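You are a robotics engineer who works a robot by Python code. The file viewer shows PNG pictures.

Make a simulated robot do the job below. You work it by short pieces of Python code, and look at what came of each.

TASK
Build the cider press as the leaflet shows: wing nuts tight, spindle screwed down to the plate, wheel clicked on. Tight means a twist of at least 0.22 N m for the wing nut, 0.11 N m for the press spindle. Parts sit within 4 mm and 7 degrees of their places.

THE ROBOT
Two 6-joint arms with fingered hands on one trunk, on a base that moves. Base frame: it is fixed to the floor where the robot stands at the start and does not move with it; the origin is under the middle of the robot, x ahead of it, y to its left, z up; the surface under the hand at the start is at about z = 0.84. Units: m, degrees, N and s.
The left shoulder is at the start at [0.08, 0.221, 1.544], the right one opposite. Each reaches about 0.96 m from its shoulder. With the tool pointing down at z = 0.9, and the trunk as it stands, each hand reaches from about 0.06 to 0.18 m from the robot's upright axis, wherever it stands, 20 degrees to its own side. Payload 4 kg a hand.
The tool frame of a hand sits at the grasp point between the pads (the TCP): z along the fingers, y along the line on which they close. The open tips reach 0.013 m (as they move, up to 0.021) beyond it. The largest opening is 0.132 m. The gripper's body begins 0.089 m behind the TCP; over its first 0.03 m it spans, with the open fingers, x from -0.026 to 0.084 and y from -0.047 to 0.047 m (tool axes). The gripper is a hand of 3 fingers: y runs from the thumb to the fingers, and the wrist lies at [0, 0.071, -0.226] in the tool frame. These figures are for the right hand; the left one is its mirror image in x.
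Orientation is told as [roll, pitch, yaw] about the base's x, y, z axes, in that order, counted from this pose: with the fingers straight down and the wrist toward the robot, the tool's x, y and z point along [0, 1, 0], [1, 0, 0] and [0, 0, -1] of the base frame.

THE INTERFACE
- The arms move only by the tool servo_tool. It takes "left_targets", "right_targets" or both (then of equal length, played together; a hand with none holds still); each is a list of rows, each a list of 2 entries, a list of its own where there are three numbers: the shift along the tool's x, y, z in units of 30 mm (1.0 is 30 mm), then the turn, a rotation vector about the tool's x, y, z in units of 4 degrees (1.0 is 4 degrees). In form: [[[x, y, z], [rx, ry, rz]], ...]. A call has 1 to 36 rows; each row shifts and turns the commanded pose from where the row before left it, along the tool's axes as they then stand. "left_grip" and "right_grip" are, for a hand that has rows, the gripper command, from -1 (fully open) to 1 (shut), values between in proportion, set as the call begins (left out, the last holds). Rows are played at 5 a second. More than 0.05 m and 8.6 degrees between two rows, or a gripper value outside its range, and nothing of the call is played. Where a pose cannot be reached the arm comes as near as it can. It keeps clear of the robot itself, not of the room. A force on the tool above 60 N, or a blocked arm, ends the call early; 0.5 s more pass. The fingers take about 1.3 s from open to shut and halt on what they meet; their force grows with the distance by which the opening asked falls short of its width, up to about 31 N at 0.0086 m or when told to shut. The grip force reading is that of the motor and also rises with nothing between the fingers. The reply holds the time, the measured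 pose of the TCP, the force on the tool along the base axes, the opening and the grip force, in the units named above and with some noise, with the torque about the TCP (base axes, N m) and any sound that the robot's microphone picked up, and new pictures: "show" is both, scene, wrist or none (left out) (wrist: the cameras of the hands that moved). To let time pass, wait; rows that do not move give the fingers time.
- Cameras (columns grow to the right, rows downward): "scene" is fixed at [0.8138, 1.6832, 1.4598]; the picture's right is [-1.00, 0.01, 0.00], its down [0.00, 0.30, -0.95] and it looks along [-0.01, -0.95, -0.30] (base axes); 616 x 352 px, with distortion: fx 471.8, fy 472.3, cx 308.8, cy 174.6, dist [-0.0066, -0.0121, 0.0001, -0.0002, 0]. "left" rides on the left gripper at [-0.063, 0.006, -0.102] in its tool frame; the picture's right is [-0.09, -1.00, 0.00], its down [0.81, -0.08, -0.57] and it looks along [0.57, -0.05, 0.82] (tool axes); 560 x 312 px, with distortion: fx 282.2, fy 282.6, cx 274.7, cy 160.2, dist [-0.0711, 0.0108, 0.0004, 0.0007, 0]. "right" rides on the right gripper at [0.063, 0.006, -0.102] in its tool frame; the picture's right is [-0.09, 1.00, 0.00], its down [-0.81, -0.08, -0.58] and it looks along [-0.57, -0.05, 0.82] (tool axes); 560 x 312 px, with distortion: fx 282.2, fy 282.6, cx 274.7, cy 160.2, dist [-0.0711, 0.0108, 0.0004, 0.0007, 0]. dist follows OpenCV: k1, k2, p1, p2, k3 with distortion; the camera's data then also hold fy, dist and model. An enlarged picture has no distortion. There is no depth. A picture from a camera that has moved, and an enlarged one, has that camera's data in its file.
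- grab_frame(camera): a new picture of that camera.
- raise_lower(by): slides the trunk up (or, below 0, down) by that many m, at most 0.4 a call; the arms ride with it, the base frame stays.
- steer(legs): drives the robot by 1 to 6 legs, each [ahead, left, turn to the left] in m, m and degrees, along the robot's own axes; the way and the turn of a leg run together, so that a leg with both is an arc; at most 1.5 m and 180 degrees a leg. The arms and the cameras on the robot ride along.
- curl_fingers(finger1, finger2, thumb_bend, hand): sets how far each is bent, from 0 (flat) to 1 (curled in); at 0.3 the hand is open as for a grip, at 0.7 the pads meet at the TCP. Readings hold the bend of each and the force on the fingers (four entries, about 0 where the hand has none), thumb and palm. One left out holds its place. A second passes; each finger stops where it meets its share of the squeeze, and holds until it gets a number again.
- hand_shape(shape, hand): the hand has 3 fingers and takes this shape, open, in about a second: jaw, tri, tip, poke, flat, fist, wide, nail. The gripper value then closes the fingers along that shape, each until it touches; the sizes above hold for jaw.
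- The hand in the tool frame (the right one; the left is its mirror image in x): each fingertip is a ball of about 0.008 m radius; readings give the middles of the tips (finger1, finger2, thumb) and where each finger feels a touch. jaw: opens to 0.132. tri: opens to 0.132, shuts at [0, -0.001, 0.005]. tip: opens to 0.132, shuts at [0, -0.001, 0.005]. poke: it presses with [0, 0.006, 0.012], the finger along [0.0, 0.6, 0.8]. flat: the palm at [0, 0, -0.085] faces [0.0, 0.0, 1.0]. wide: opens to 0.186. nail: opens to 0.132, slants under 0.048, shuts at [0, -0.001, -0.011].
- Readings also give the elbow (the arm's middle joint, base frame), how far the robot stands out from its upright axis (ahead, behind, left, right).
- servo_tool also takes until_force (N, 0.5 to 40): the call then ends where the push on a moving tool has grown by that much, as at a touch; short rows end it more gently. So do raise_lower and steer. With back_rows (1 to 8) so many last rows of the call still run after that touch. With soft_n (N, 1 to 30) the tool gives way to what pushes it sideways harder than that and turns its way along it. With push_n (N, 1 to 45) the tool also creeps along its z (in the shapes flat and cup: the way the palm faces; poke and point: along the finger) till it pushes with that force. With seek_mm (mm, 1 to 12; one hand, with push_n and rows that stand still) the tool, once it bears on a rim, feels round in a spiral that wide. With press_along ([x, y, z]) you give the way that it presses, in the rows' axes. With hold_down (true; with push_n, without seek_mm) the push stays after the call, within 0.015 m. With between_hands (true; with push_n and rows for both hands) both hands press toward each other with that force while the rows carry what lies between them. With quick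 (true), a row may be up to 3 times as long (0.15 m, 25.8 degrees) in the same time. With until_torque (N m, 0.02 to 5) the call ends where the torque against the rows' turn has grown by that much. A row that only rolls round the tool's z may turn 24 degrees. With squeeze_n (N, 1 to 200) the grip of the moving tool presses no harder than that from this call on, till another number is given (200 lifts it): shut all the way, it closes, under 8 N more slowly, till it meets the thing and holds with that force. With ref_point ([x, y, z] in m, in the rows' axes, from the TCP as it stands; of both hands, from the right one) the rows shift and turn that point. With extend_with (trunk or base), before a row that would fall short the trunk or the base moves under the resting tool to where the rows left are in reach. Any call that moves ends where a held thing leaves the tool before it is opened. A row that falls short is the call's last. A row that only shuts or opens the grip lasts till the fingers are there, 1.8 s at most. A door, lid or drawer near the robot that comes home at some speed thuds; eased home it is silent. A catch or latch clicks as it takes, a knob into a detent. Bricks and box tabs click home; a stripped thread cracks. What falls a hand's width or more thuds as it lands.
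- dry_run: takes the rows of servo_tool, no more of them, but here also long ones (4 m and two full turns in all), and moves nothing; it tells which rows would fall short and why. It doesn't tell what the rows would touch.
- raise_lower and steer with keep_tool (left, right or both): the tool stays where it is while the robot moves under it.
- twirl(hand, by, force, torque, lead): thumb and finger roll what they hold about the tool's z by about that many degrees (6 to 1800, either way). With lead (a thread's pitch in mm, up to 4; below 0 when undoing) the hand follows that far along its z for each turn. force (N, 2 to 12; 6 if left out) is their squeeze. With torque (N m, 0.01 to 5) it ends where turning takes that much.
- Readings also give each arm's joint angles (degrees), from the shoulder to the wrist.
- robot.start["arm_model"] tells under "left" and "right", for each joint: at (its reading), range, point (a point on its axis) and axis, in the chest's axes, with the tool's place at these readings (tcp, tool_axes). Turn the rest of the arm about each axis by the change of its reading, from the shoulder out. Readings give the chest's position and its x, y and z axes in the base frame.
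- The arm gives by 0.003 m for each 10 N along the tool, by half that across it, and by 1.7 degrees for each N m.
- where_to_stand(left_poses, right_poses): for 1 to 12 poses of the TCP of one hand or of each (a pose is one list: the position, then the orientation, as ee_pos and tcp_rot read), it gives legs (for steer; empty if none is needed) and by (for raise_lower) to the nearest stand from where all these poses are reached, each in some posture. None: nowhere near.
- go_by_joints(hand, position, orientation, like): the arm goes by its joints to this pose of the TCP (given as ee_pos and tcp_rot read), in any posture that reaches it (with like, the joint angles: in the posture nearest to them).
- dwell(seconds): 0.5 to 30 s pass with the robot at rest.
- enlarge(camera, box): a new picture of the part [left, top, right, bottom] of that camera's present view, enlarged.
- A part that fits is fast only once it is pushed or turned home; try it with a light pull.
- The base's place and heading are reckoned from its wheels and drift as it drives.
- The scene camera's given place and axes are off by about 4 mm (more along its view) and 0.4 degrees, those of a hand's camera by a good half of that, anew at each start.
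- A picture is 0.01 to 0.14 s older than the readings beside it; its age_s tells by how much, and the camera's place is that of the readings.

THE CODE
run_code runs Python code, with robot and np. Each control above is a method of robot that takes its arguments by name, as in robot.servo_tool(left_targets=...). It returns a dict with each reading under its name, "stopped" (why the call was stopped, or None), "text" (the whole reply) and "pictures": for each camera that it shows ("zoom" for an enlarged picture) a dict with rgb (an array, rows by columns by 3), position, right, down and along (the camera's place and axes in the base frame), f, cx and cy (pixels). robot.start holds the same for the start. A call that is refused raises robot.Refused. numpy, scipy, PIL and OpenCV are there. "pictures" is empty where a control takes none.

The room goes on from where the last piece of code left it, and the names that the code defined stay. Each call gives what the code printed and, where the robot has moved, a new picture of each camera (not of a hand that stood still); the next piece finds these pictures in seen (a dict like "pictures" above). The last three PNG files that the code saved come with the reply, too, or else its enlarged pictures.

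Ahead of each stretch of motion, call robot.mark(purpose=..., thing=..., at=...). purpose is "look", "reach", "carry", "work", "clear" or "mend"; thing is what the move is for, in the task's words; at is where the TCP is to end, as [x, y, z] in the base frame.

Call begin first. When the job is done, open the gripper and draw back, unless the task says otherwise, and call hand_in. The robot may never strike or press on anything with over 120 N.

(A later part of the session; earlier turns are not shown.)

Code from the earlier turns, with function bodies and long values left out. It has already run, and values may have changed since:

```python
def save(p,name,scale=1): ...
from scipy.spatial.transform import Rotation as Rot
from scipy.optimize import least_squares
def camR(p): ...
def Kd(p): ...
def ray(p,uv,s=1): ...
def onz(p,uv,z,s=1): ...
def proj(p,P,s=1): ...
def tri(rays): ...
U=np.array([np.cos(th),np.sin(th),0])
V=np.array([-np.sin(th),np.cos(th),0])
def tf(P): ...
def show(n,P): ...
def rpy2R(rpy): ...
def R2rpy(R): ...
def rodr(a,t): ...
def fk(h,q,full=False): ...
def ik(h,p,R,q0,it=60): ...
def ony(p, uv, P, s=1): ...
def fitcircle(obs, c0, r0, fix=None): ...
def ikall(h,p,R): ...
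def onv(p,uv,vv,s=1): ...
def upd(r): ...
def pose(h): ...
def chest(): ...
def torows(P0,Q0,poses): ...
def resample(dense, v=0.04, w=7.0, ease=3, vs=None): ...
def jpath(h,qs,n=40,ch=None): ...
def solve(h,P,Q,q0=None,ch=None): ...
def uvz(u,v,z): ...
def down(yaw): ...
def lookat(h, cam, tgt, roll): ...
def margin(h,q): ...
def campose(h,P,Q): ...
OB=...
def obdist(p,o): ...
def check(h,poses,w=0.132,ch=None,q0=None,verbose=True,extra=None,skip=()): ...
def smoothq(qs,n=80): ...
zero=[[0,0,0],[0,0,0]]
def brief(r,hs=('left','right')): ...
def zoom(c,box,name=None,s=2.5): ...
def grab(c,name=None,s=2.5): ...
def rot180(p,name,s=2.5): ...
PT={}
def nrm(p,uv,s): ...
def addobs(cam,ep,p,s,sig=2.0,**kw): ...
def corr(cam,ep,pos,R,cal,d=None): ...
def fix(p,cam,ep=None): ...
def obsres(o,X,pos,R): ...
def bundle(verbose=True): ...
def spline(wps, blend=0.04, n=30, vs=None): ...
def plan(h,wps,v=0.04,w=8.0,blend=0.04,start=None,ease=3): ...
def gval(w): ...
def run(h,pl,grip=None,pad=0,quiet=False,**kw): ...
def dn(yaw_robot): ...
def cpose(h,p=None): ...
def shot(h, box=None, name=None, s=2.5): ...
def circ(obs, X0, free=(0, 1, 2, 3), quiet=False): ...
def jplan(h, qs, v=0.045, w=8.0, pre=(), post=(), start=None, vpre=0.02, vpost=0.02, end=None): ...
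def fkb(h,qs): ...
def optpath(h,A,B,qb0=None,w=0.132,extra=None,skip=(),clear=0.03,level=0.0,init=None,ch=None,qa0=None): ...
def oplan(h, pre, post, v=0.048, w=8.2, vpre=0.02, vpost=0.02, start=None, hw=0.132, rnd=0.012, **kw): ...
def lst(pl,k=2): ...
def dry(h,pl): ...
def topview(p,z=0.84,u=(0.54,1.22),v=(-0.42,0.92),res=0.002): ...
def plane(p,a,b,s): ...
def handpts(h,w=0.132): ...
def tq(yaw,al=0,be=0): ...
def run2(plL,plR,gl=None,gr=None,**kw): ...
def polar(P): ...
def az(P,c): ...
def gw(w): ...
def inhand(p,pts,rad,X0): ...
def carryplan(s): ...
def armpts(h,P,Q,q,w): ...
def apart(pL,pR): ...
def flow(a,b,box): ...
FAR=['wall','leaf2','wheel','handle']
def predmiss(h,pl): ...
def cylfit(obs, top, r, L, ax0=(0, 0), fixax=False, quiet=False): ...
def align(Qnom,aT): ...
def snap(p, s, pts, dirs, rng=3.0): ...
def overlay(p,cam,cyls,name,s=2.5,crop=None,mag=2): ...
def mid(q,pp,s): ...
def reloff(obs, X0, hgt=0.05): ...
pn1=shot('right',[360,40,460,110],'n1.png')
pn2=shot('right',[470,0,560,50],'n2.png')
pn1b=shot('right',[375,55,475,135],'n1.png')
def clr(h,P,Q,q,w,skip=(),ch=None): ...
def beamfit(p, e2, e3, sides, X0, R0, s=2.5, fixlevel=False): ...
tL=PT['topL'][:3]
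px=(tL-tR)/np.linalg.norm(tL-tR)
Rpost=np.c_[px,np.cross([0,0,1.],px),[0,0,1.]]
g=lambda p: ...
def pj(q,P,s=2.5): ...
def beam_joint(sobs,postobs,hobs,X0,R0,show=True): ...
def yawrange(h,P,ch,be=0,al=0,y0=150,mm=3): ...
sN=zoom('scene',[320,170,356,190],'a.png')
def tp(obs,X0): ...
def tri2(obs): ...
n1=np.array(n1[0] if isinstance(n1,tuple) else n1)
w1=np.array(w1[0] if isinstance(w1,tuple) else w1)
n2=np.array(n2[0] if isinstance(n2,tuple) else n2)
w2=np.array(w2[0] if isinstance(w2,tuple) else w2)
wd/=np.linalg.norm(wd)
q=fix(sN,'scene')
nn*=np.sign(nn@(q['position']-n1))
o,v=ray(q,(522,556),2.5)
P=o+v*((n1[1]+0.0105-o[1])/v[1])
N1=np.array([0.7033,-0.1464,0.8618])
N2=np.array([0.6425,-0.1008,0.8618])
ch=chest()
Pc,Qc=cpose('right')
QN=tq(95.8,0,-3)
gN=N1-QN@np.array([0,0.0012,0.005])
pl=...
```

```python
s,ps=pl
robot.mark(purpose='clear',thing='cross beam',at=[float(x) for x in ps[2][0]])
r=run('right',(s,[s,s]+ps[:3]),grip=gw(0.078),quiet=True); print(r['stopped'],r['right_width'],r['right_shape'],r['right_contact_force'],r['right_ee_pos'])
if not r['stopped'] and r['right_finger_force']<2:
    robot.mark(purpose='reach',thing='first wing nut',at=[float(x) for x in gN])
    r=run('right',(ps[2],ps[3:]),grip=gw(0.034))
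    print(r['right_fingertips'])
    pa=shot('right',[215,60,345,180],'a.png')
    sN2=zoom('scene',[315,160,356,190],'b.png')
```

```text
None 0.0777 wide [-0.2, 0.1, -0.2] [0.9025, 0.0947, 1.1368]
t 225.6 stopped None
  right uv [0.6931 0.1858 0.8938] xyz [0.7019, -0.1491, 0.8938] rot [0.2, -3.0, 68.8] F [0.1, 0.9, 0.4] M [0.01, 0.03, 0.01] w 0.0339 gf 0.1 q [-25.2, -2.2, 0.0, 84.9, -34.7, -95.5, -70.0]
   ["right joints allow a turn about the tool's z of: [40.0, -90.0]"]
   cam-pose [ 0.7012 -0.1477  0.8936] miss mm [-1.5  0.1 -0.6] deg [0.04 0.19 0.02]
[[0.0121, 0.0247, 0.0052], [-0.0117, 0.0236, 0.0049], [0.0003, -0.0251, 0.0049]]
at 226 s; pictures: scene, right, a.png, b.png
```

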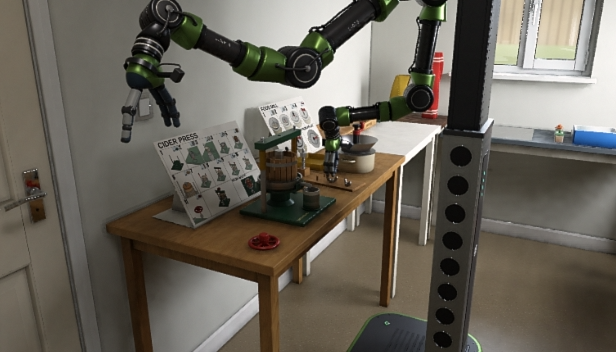

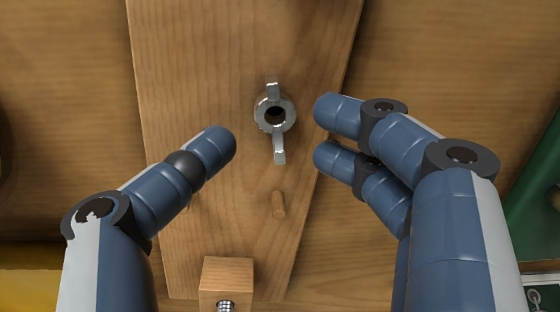

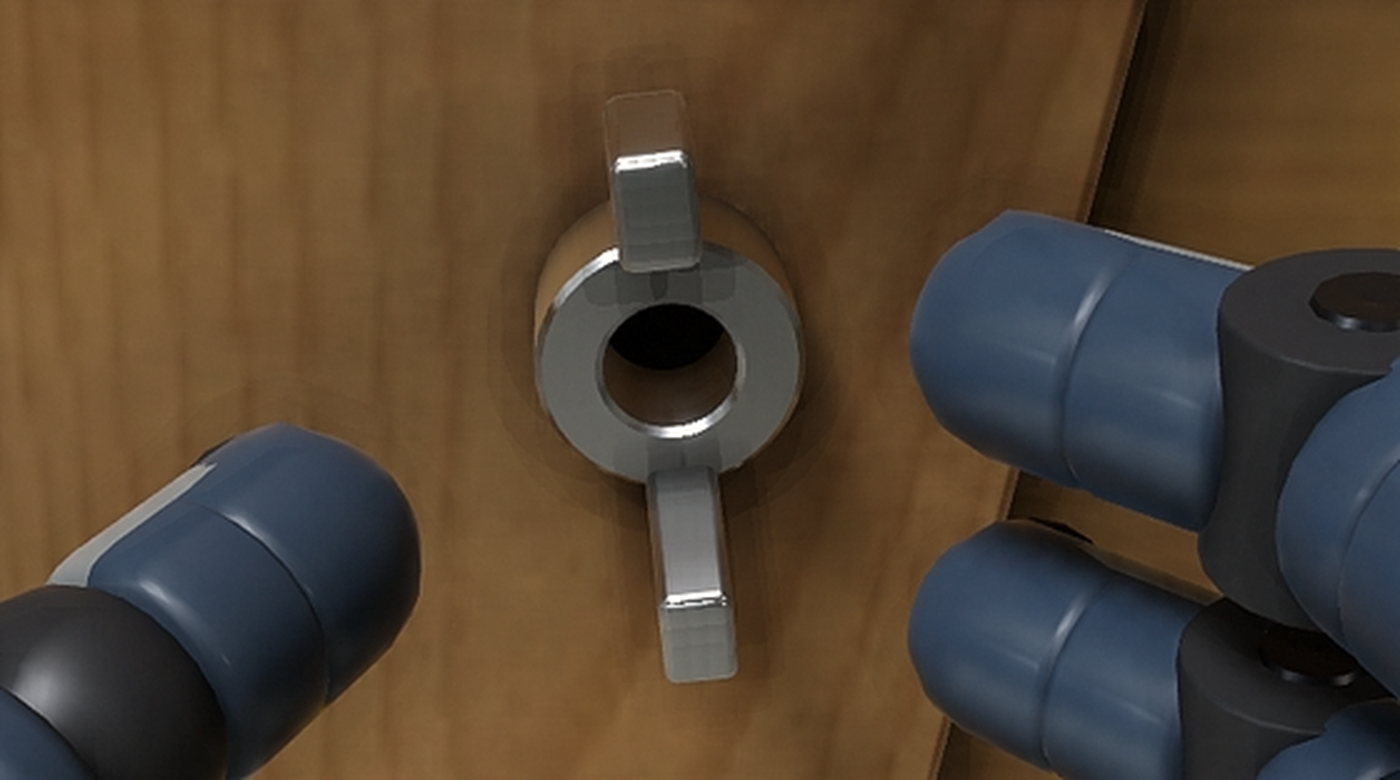

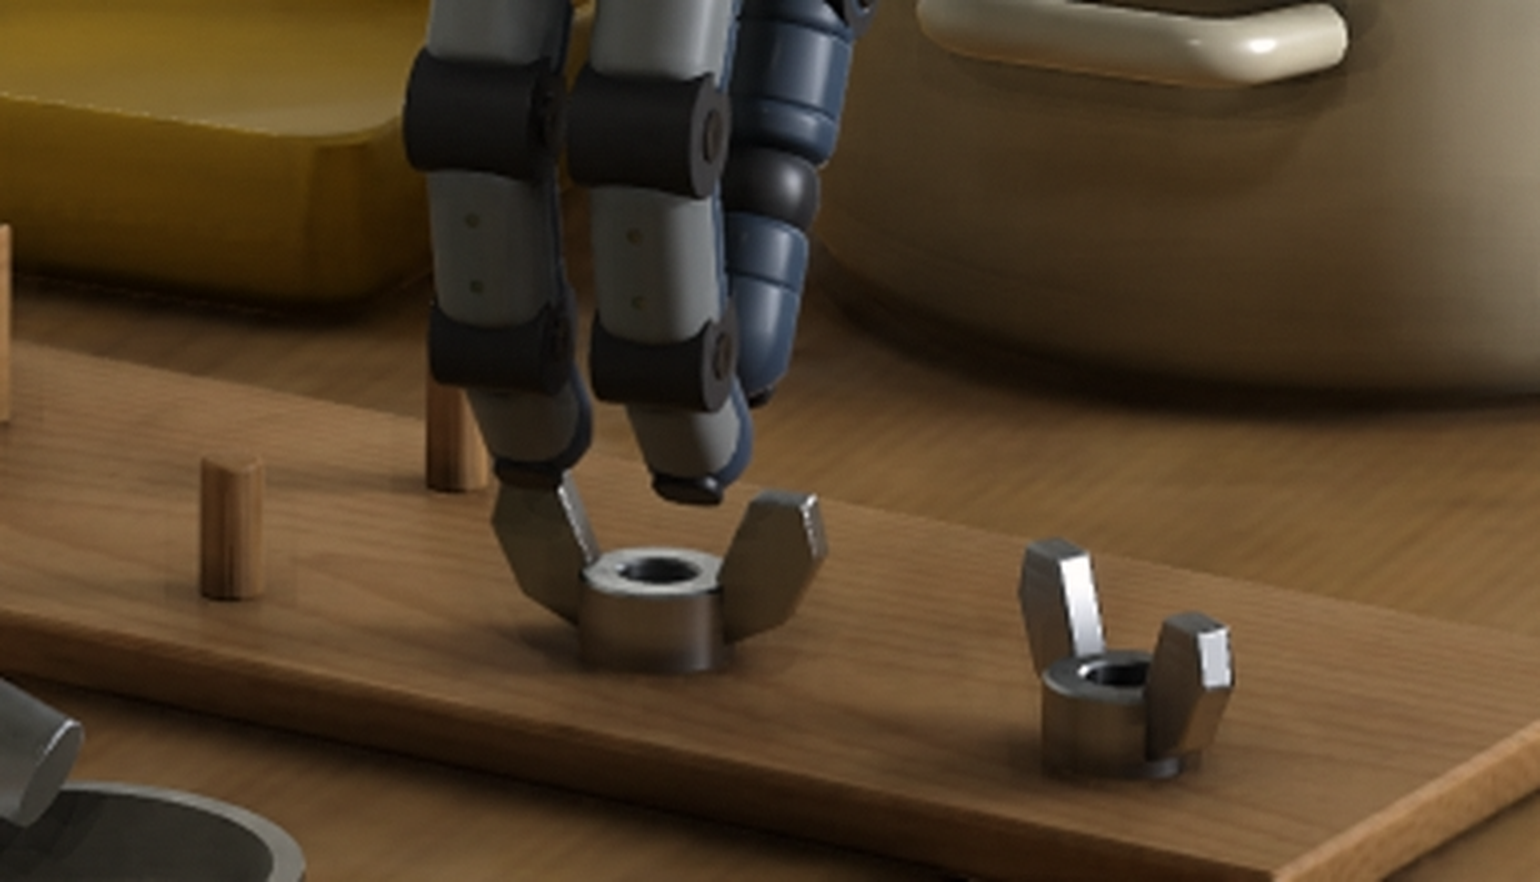

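```python
Xn=circ([('right',pa,2.5,[(596,365),(745,365),(670,298),(672,438),(618,318),(724,415),(620,418),(722,316)])],np.r_[N1,0.006],free=(0,1,3))
Xo=circ([('right',pa,2.5,[(534,365),(805,362),(565,440),(778,438),(575,275),(770,278)])],np.r_[N1,0.0107],free=(0,1,3))
q=fix(pa,'right'); wa=onz(q,(657,215),0.8747,2.5); wb=onz(q,(699,641),0.8747,2.5); d=tf(wb)-tf(wa); waz=np.degrees(np.arctan2(d[1],d[0])); print(tf((wa+wb)/2),waz,np.linalg.norm(d))
Pc,Qc=cpose('right')
QN=tq(waz+90,0,-0.7)
gN=(Xn[:3]+Xo[:3])/2-QN@np.array([0,0.001,0.005]); gN[2]=0.8635
print(((gN-Pc)*1000).round(1))
ps=[(Pc+(gN-Pc)*np.array([f2,f2,f]),QN) for f,f2 in((0.15,0.5),(0.32,1),(0.48,1),(0.64,1),(0.78,1),(0.88,1),(0.94,1),(0.98,1))]+[(gN+[0,0,-z],QN) for z in(0.0005,0.0015,0.0025)]
robot.mark(purpose='reach',thing='first wing nut',at=[float(x) for x in gN])
r=run('right',((Pc,Qc),ps),until_force=3,squeeze_n=9)
pb=shot('right',[215,75,345,195],'a.png')
sN2=zoom('scene',[315,160,356,190],'b.png')
```

```text
fit [ 0.7036 -0.1458  0.8618  0.0061] uv [0.6931 0.1896] rms px 1.0
fit [ 0.7035 -0.1457  0.8618  0.0109] uv [0.693  0.1895] rms px 1.4
[0.693  0.1896 0.8747] 5.725123214248927 0.03600651018916785
[  1.9   0.9 -30.1]
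t 228.0 stopped stopped in row 10 (right hand): the force on the tool changed by as much as was asked; the commanded pose now lies on the row's line, as far along as the tool got
  right uv [0.693  0.1895 0.8647] xyz [0.7035, -0.1458, 0.8647] rot [-0.1, -0.9, 68.9] F [0.3, 0.1, 0.4] M [0.0, 0.02, -0.04] w 0.0348 gf 0.0 q [-26.8, -0.2, 0.0, 77.3, -36.1, -92.4, -65.6]
   ["right joints allow a turn about the tool's z of: [250.0, -90.0]", "stopped in row 10 (right hand): the force on the tool changed by as much as was asked; the commanded pose now lies on the row's line, as far along as the tool got"]
   cam-pose [ 0.703  -0.1458  0.8651] miss mm [-0.2  0.9  4.1] deg [ 0.18 -0.14  0.09]
at 228 s; pictures: scene, right, a.png, b.png
```

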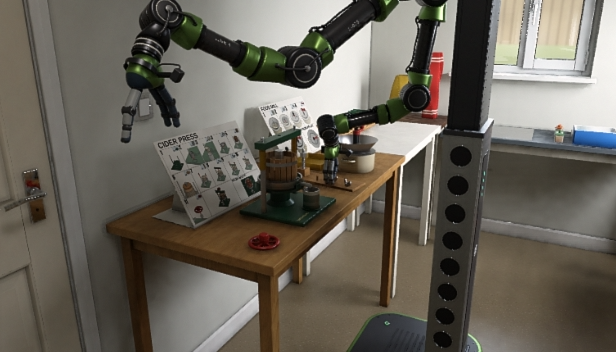

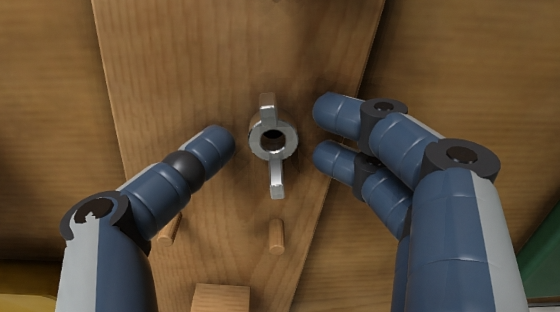

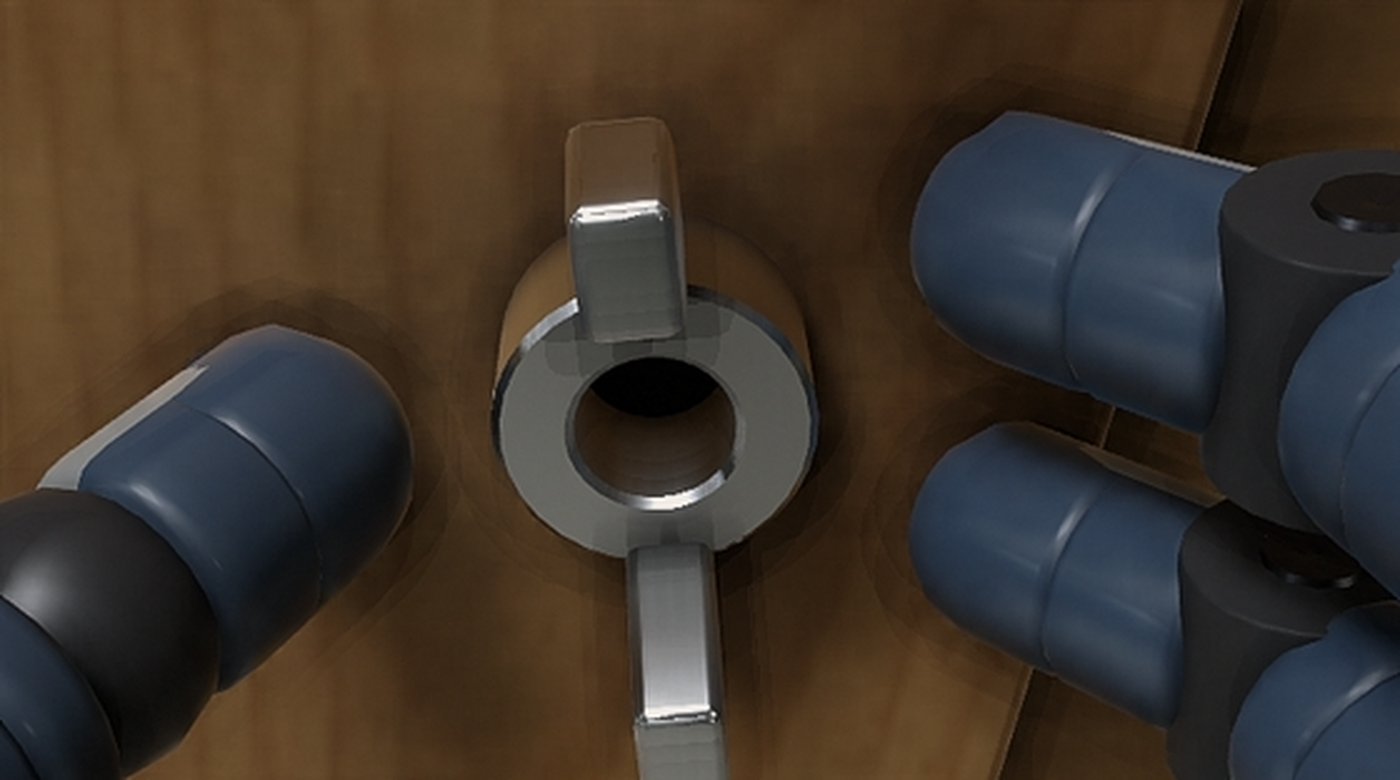

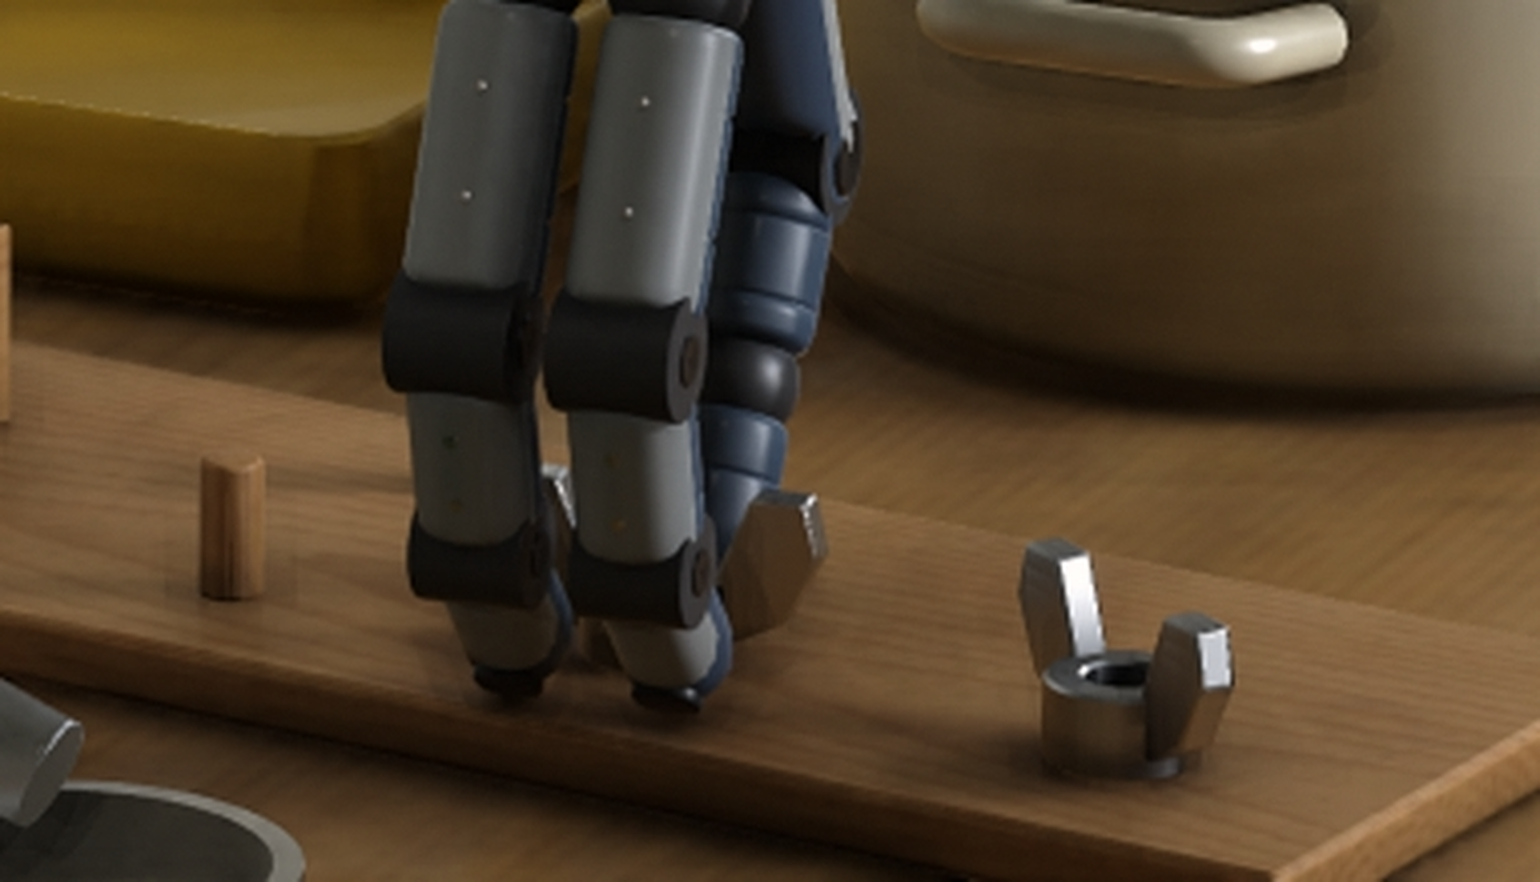

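```python
r=upd(robot.servo_tool(right_targets=[[[0,0,0.0007/0.03],[0,0,0]]]+[zero]*6,right_grip=1,squeeze_n=9)); brief(r,('right',))
print(r['right_fingertips'],r['right_finger forces'],r.get('right_touch'))
pb=shot('right',[205,80,355,205],'a.png')
```

```text
t 231.3 stopped None
  right uv [0.6949 0.1885 0.8643] xyz [0.7048, -0.1475, 0.8643] rot [-0.2, -0.9, 68.9] F [0.0, 0.1, 2.4] M [-0.01, 0.0, 0.01] w 0.0149 gf 8.9 q [-26.7, 0.0, 0.0, 77.0, -36.1, -92.2, -65.5]
   ["right joints allow a turn about the tool's z of: [250.0, -90.0]"]
[[0.0115, 0.0163, 0.0051], [-0.012, 0.013, 0.005], [-0.0001, -0.0146, 0.0028]] [4.9, 3.4, 0.1, 0.0, 9.7, 0.0] [[0.0087, 0.0096, 0.0047], [-0.0057, 0.009, 0.0051], [0.0022, -0.0098, 0.0052]]
at 231 s; pictures: scene, right, a.png
```

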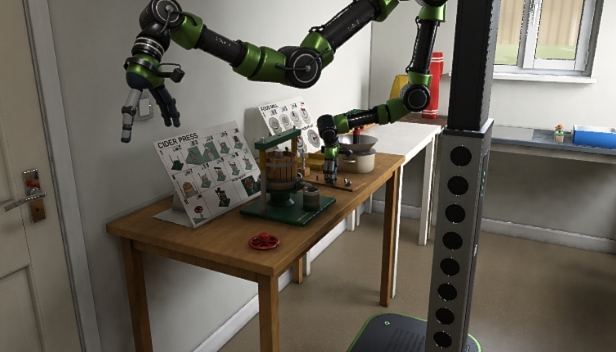

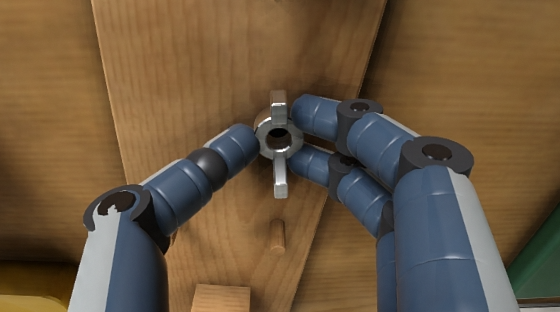

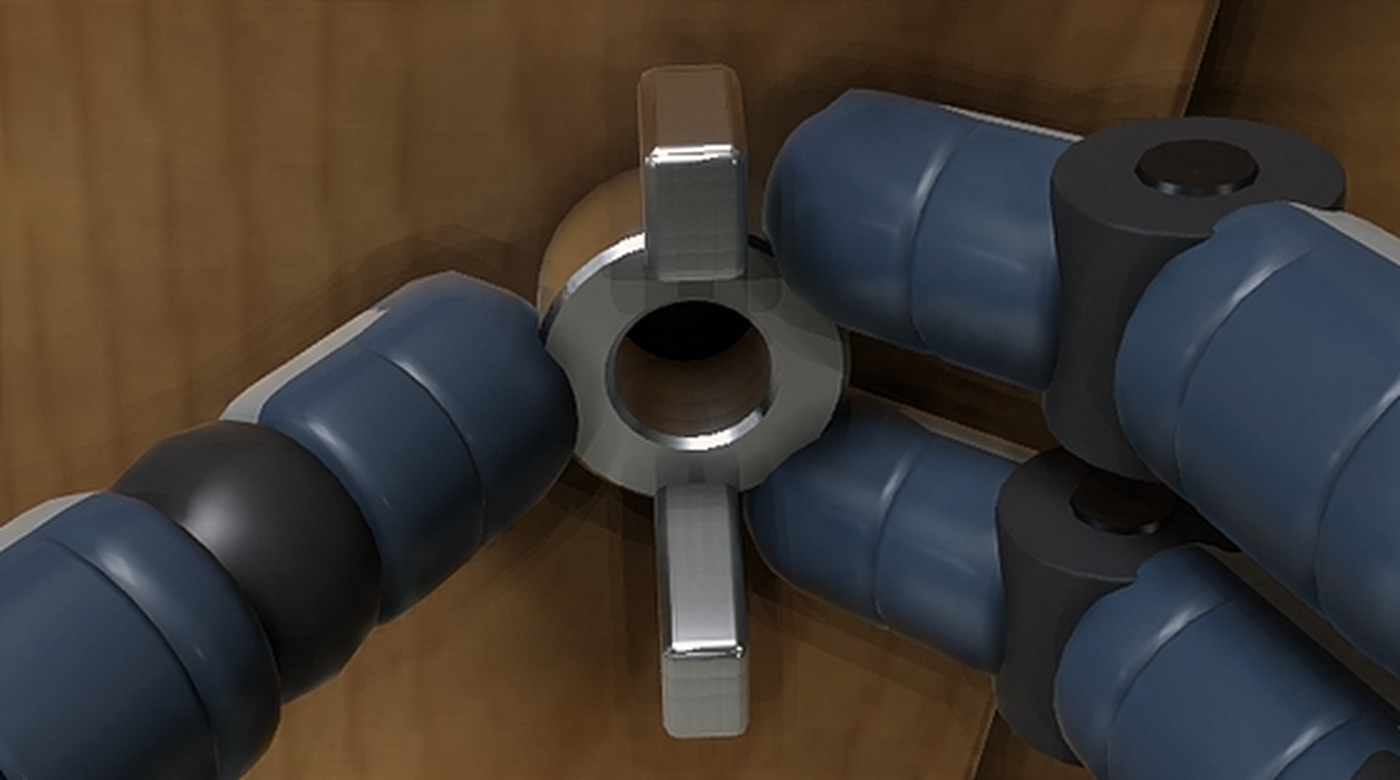

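```python
Pc,Qc=cpose('right')
robot.mark(purpose='carry',thing='first wing nut',at=[float(x) for x in tL+[0,0,0.014]])
r=run('right',((Pc,Qc),[(Pc+[0,0,z],Qc) for z in(0.002,0.006,0.012)]))
print(r['right_fingertips'],r['right_finger forces'],r.get('right_touch'))
pb2=shot('right',[205,80,355,205],'a.png')
sN2=zoom('scene',[315,160,356,190],'b.png')
```

```text
t 232.3 stopped None
  right uv [0.6938 0.1892 0.874 ] xyz [0.7041, -0.1464, 0.874] rot [-0.1, -0.9, 68.9] F [0.3, -1.1, -0.6] M [0.01, 0.0, -0.01] w 0.0149 gf 8.7 q [-26.7, -0.7, 0.0, 79.6, -36.2, -93.8, -66.7]
   ["right joints allow a turn about the tool's z of: [60.0, -90.0]"]
   cam-pose [ 0.7037 -0.1466  0.8745] miss mm [-0.1  0.7 -2.1] deg [0.   0.01 0.03]
[[0.0115, 0.0163, 0.0051], [-0.012, 0.013, 0.005], [-0.0001, -0.0146, 0.0028]] [4.9, 3.5, 0.0, 0.0, 7.8, 0.0] [[0.0091, 0.0104, 0.0059], [-0.0057, 0.0092, 0.005], [0.0019, -0.0093, 0.0041]]
at 232 s; pictures: scene, right, a.png, b.png
```

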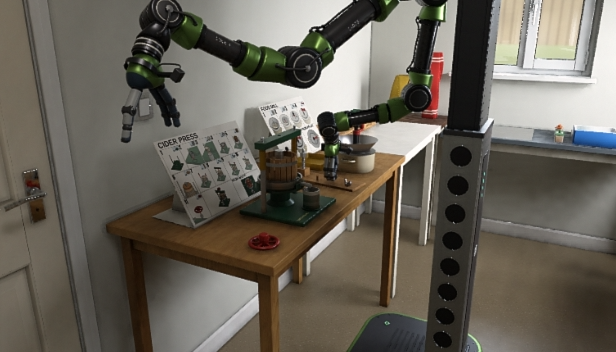

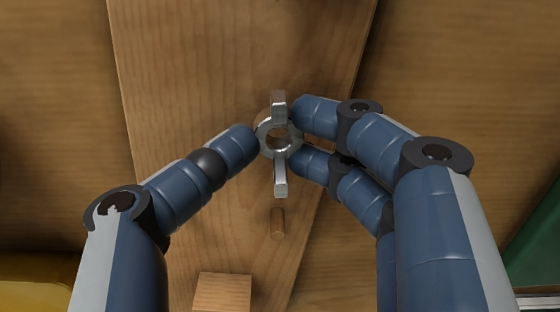

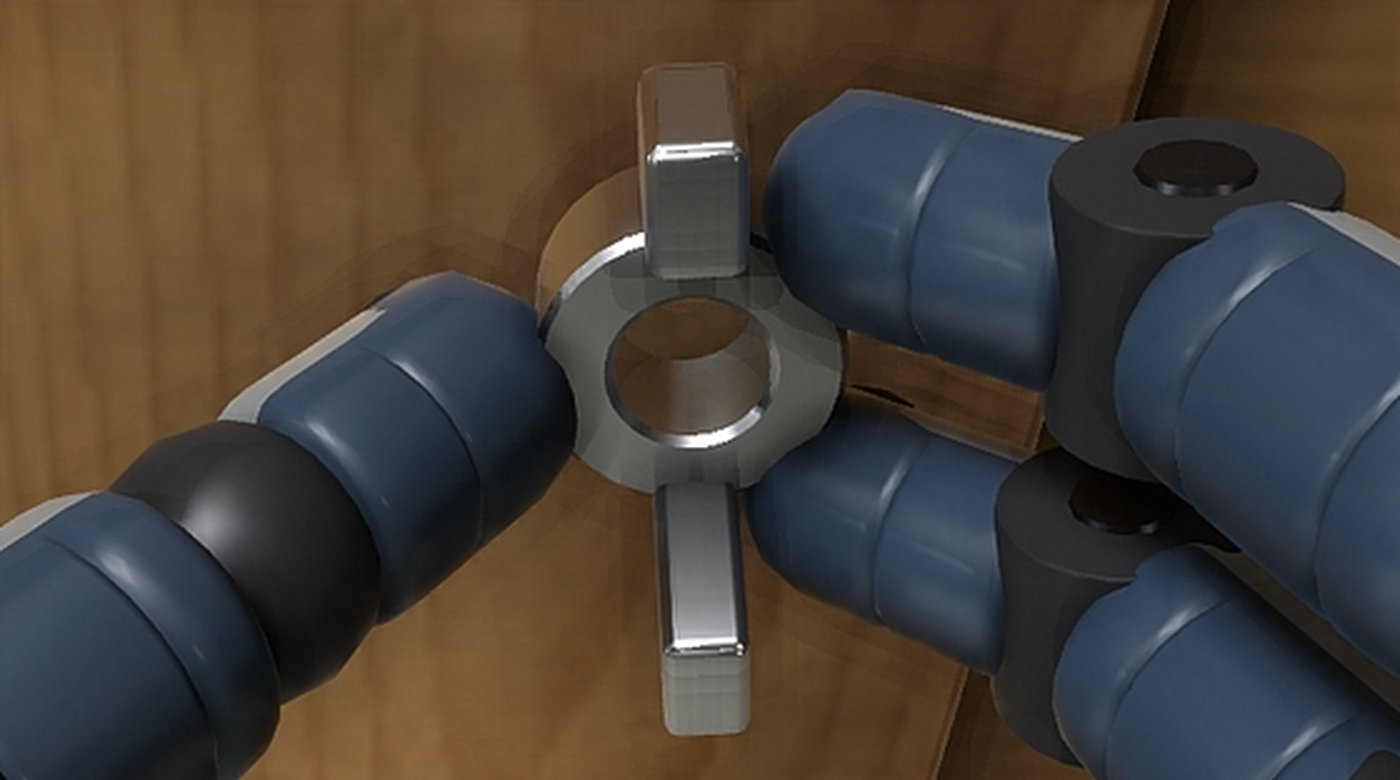

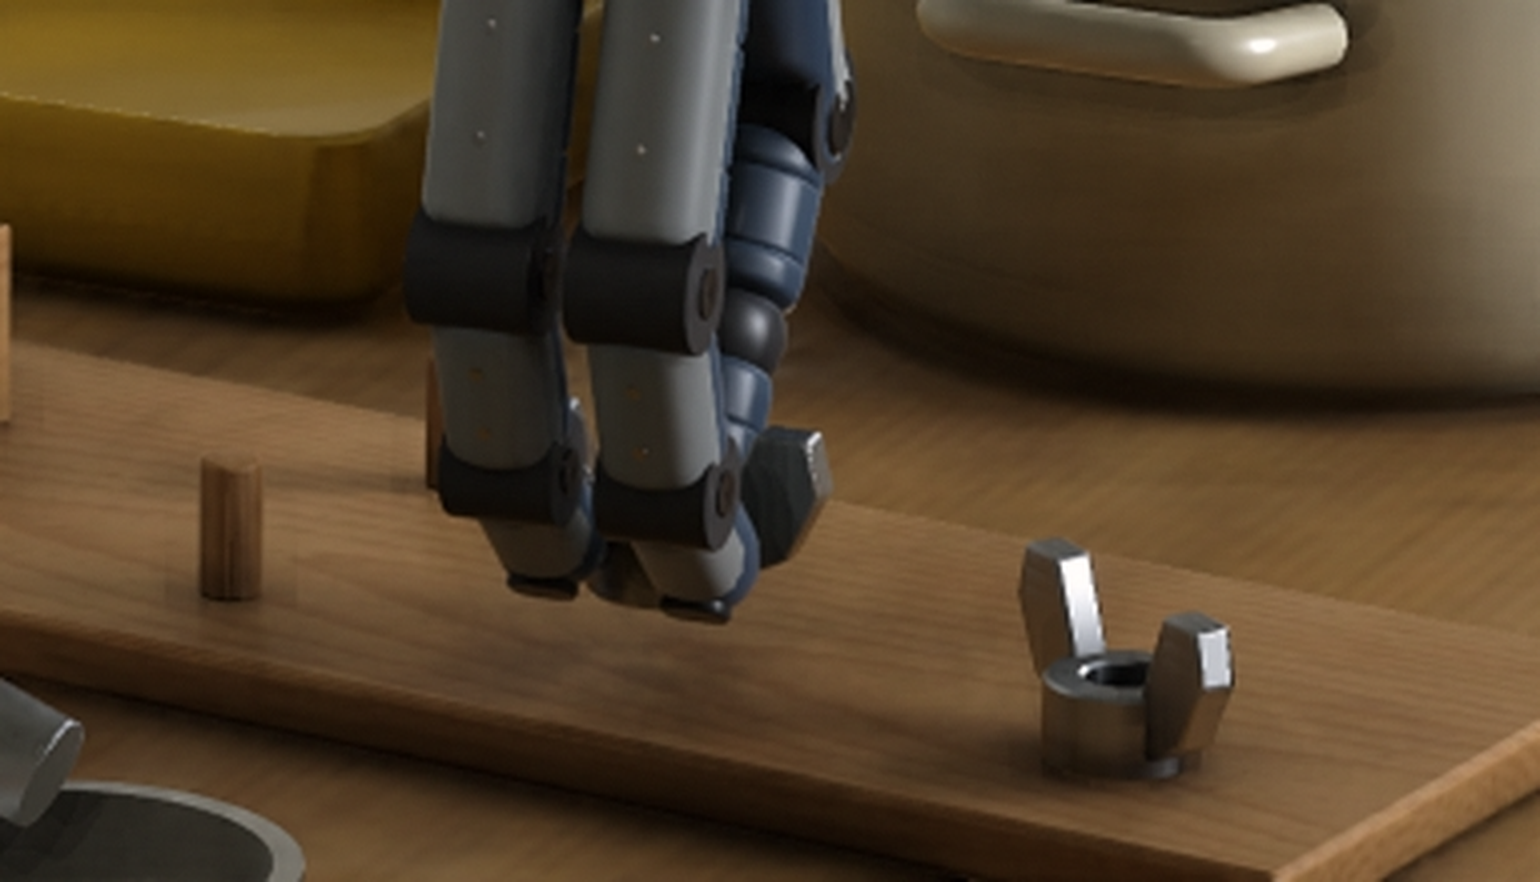

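```python
def nutfit(p,wings,circs,X0,R0,s=2.5,cam='right',extra=None):
    # origin: middle of the hub's top; x along the wings, z up. circs: (r,z,pts)
    q=fix(p,cam); o=q['position']; R=camR(q)
    def res(x):
        c=X0+x[:3]; Rb=Rot.from_rotvec(x[3:6]).as_matrix()@R0; out=[]
        for sg,uv in wings: out.append((pj(q,c+Rb@np.array([sg*0.018,0,0.0129]),s)[0]-uv)/2)
        for r_,z,pts in circs:
            v=np.c_[nrm(p,pts,s),np.ones(len(pts))]@R.T; n=Rb[:,2]; cc=c+n*z; t=((cc-o)@n)/(v@n); a=o+v*t[:,None]-cc
            out.append((np.linalg.norm(a,axis=1)-r_)/t*p['f']*s/2)
        out.append(x[:3]/0.002); out.append(x[3:]/0.1); return np.concatenate(out)
    so=least_squares(res,np.zeros(6),x_scale=1e-3); x=so.x; Rb=Rot.from_rotvec(x[3:6]).as_matrix()@R0
    print('nut at',X0+x[:3],'axis lean deg (u,v)',np.degrees(tf(Rb[:,2])[:2]).round(1),'wing az %.1f'%np.degrees(np.arctan2(Rb[:,0]@V,Rb[:,0]@U)),'rms %.1f'%np.sqrt(np.mean(so.fun**2)))
    return X0+x[:3],Rb
def Rz(a): return Rot.from_euler('z',a-27,degrees=True).as_matrix()
# check on the picture in which the nut still stood on the board
nutfit(pa,[(-1,(657,212)),(1,(699,641))],[(0.0061,0,[(596,365),(745,365),(670,298),(672,438)]),(0.0055,-0.0113,[(612,345),(668,369),(720,345)]),(0.0109,-0.0113,[(560,242),(600,207),(750,218),(785,262)])],N1,Rz(5.7))
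Pc,Qc=cpose('right')
cN,RN=nutfit(pb2,[(-1,(697,213)),(1,(707,694))],[(0.0061,0,[(605,372),(781,368),(693,296),(695,448)]),(0.0055,-0.0113,[(630,335),(685,359),(740,338)]),(0.0109,-0.0113,[(560,218),(600,184),(635,168)])],N1+[0,0,0.01],Rz(5.7))
nT=Qc.T@(cN-Pc); RnT=Qc.T@RN; print(nT,RnT[:,2])
```

```text
nut at [ 0.7035 -0.1457  0.862 ] axis lean deg (u,v) [-0.6 -0.5] wing az 5.7 rms 0.5
nut at [ 0.7028 -0.1432  0.8724] axis lean deg (u,v) [-0.5  1.1] wing az 2.2 rms 0.7
[0.002  0.0028 0.0021] [ 0.0054  0.0354 -0.9994]
at 232 s; pictures: none, as the robot has not moved
```

```python
aN=np.array([0.003,-0.042,1.0]); aN/=np.linalg.norm(aN)   # nut's downward axis in the tool
nB=nT+aN*0.0118
Qh=align(dn(216),aN)
tL=np.array([0.9499,0.1997,1.1195])
Ph=tL+[0,0,0.006]-Qh@nB
print(tf(Ph),R2rpy(Qh))
ex=np.array([[0.02,0.003,-0.005,0.01],[-0.018,0.003,-0.005,0.01]])
plN=oplan('right',[(Pc+[0,0,0.02],Qc)],[(Ph+[0,0,0.014],Qh),(Ph,Qh)],hw=0.02,extra=ex,skip=FAR+['nut1'],vpre=0.02,vpost=0.012,start=(Pc,Qc),clear=0.03,init=uvz(-0.05,-0.03,0.1),level=0.5)
check('right',plN[1][2:-3],w=0.02,extra=ex,skip=['nut1']); lst(plN,2); dry('right',plN)
```

```text
[0.7568 0.6125 1.1393] [  -0.1719   -2.405  -170.9964]
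right 16 rows; ik err 0.0000 margin 12 jump 7 q [ -54.   36.    0.   74.  -13.  -75. -160.] [('postL', (0.023, 15)), ('beamP', (0.03, 10)), ('postR', (0.033, 7)), ('nut2', (0.039, 0)), ('slvR', (0.045, 7))]
    [0.694 0.189 0.881] [-0. -1. 96.]
    [0.69  0.206 0.912] [ -0.  -1. 101.]
    [0.681 0.259 0.961] [ -0.  -0. 117.]
    [0.67  0.311 1.014] [ -0.   0. 132.]
    [0.663 0.365 1.063] [ -0.   0. 148.]
    [0.668 0.419 1.102] [ -0.   0. 164.]
    [0.688 0.476 1.133] [  0.   0. 179.]
    [0.718 0.533 1.157] [   0.   -0. -165.]
    [0.746 0.588 1.162] [  -0.   -1. -150.]
    [0.757 0.612 1.151] [  -0.   -2. -144.]
    [0.757 0.612 1.139] [  -0.   -2. -144.]
    [0.757 0.612 1.139] [  -0.   -2. -144.]
dry: ['every row is in reach']
at 232 s; pictures: scene
```

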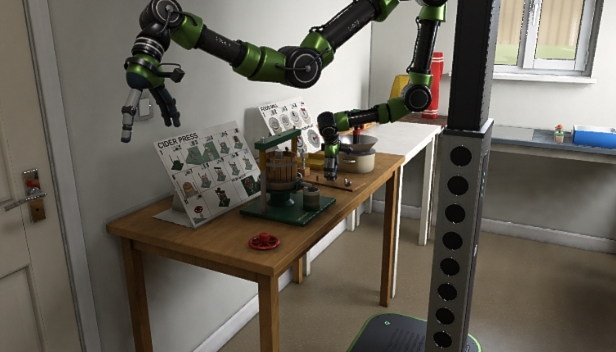

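```python
r=run('right',plN)
print(r['right_fingertips'],r['right_finger forces'],r.get('right_touch'))
pc1=shot('right',[205,80,355,205],'a.png')
sc1=zoom('scene',[245,120,280,146],'b.png')
```

```text
t 237.5 stopped None
  right uv [0.7595 0.6123 1.1389] xyz [0.9547, 0.2008, 1.1389] rot [-0.3, -2.6, -171.2] F [-0.2, -0.3, -0.8] M [0.05, 0.01, -0.02] w 0.0136 gf 9.2 q [-54.4, 36.9, 0.0, 70.5, -11.6, -71.5, -161.3]
   ["right joints allow a turn about the tool's z of: [90.0, -10.0]"]
   cam-pose [0.9543 0.2014 1.1393] miss mm [ 1.9 -0.7 -0. ] deg [ 0.02  0.2  -0.18]
[[0.0125, 0.0156, 0.004], [-0.0118, 0.0118, 0.0052], [-0.0002, -0.0163, 0.0036]] [5.2, 2.9, 0.1, 0.0, 7.1, 0.1] [[0.0086, 0.0105, 0.0053], [-0.0069, 0.009, 0.0047], [0.0027, -0.0088, 0.0041]]
at 238 s; pictures: scene, right, a.png, b.png
```

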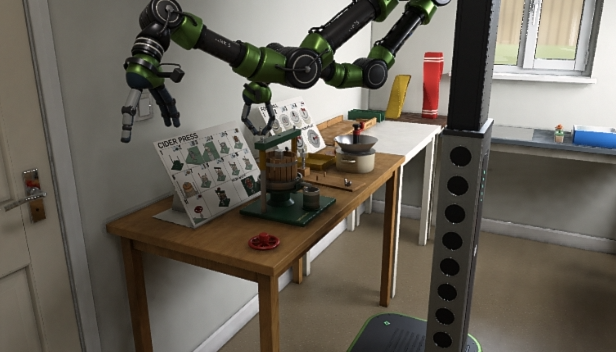

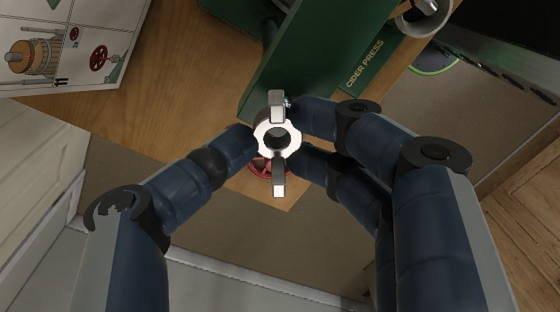

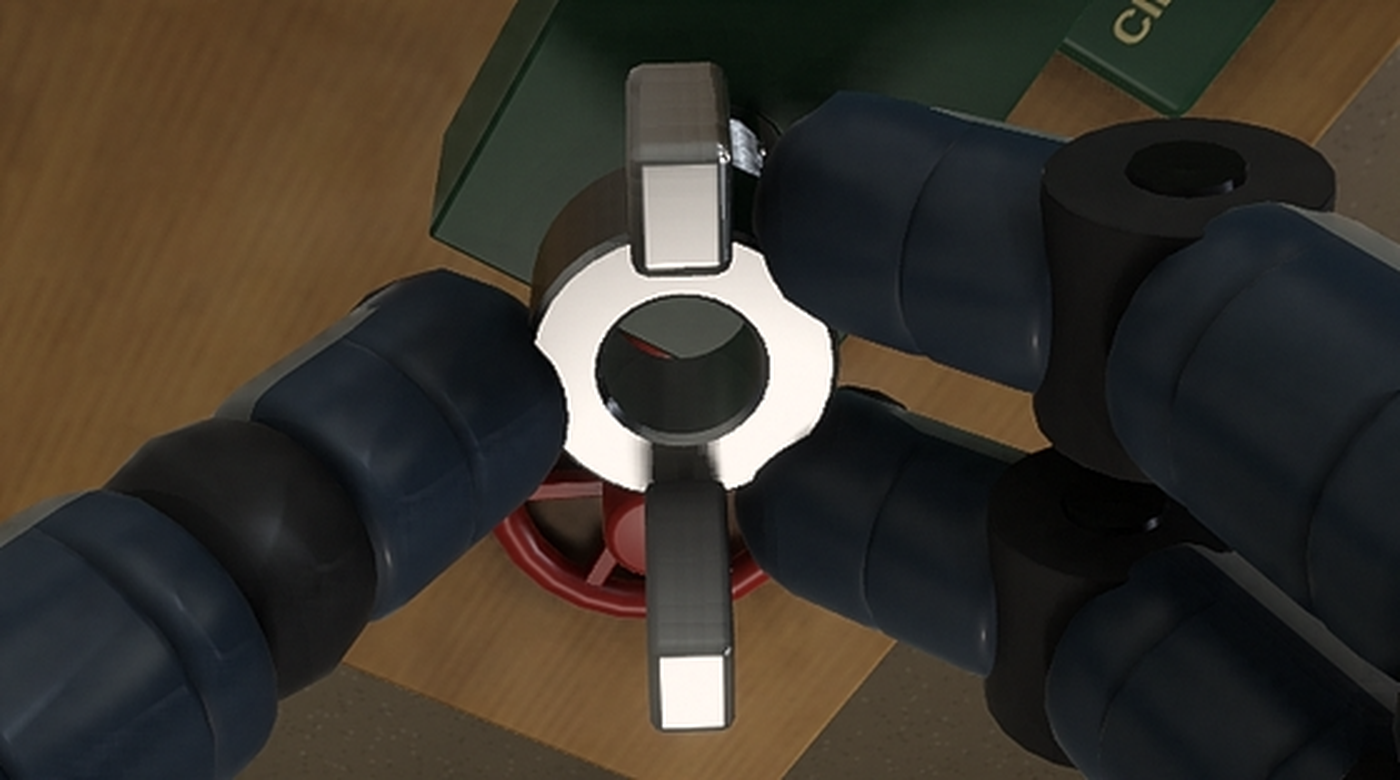

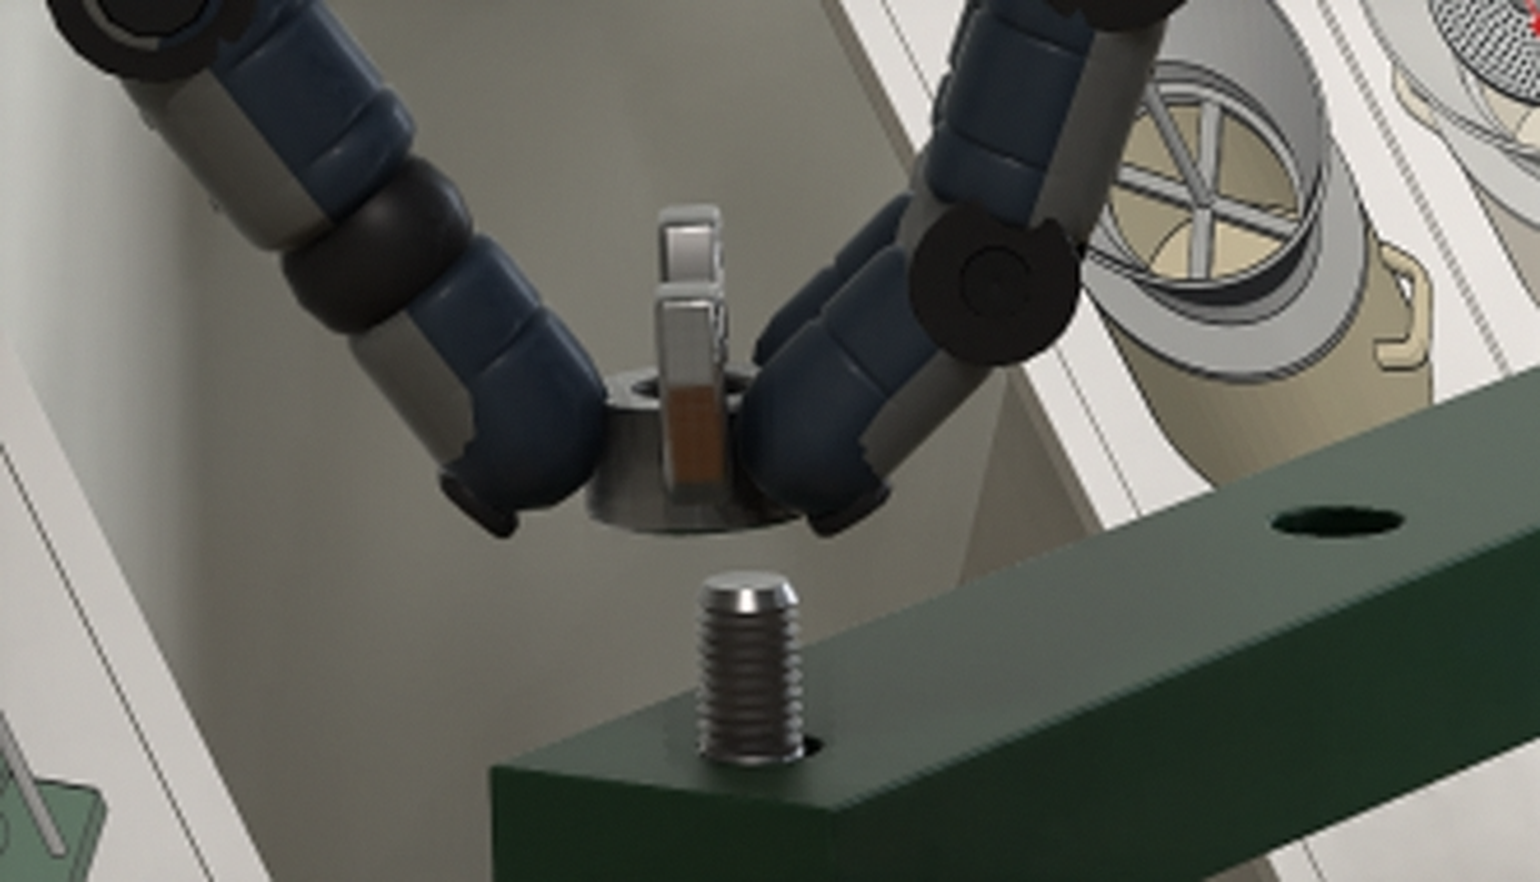

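```python
def T2(obs):
    P,e=tri2(obs); return np.array(P),e
cor,e=T2([('right',pc1,(431,236)),('scene',sc1,(490,766))]); print('corner',cor,e)
wn,e=T2([('right',pc1,(682,216)),('scene',sc1,(690,211))]); print('wing near hand cam',wn,e)
wf,e=T2([('right',pc1,(693,691)),('scene',sc1,(690,290))]); print('wing far',wf,e)
hb,e=T2([('right',pc1,(682,370)),('scene',sc1,(692,387))]); print('hub top',hb,e)
Pc,Qc=cpose('right')
cN,RN=nutfit(pc1,[(-1,(682,216)),(1,(693,691))],[(0.0061,0,[(595,372),(770,368),(682,294),(685,446)]),(0.0055,-0.0113,[(622,332),(680,358),(735,335)]),(0.0109,-0.0113,[(552,218),(590,184),(625,169)])],hb,Rz(122))
print('in tool',Qc.T@(cN-Pc),Qc.T@RN[:,2])
qs=fix(sc1,'scene'); qh=fix(pc1,'right')
c2=onz(qs,(833,809),cor[2],2.5); print('other corner',c2,np.linalg.norm(c2-cor))
e1=onz(qh,(560,0),cor[2],2.5); e2=onz(qh,(528,284),cor[2],2.5); e3=onz(qh,(1060,52),cor[2],2.5); e4=onz(qh,(1012,120),cor[2],2.5)
print([tf(x).round(4)[:2].tolist() for x in(cor,e1,e2,e3,e4)])
hole=cor-px*0.0181+Rpost[:,1]*0.019; print('hole',hole)
v=mid(qs,snap(sc1,2.5,[(697,740),(803,740)],[(1,0)]*2),2.5); o=qs['position']; Pp=o+v*(hole[1]-o[1])/v[1]; print('post',Pp)
o,v=ray(qs,(747,580),2.5); Pt=o+v*(hole[1]-o[1])/v[1]; print('post top',Pt)
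print('hole rim seen by hand cam',np.linalg.norm((onz(qh,(752,114),cor[2],2.5)-hole)[:2]),np.linalg.norm((onz(qh,(778,132),cor[2],2.5)-hole)[:2]))
```

```text
corner [0.973  0.2074 1.1013] [0.0008 0.0008]
wing near hand cam [0.9551 0.1815 1.1492] [0.0008 0.0008]
wing far [0.9519 0.2176 1.1492] [0.0008 0.0008]
hub top [0.9535 0.1996 1.1361] [0.001 0.001]
nut at [0.9525 0.1993 1.1366] axis lean deg (u,v) [1.3 0.6] wing az 122.0 rms 0.5
in tool [0.0017 0.002  0.0028] [ 0.0007  0.02   -0.9998]
other corner [0.9402 0.2241 1.1013] 0.036819455955521094
[[0.7728, 0.6266], [0.7723, 0.6021], [0.7625, 0.6262], [0.734, 0.5853], [0.7339, 0.5922]]
hole [0.9478 0.2002 1.1013]
post [0.9499 0.2002 1.1021]
post top [0.9498 0.2002 1.1176]
hole rim seen by hand cam 0.005995909309330155 0.006385975943481706
at 238 s; pictures: none, as the robot has not moved
```

```python
Pn=Pc+np.array([-0.0047,0.0006,-0.0037])
r=run('right',((Pc,Qc),[((Pc+Pn)/2,Qc),(Pn,Qc)]),pad=1)
pc2=shot('right',[205,80,355,205],'a.png')
sc2=zoom('scene',[245,120,280,146],'b.png')
```

```text
t 238.3 stopped None
  right uv [0.7559 0.6114 1.1356] xyz [0.9511, 0.2016, 1.1356] rot [-0.2, -2.5, -171.1] F [0.1, 0.1, -0.3] M [0.02, 0.02, 0.0] w 0.0135 gf 8.5 q [-54.6, 36.1, 0.0, 71.2, -11.7, -71.4, -161.0]
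   ["right joints allow a turn about the tool's z of: [90.0, -10.0]"]
   cam-pose [0.9503 0.2015 1.1357] miss mm [ 0.7 -0.5  0.1] deg [-0.06 -0.1   0.05]
at 238 s; pictures: scene, right, a.png, b.png
```

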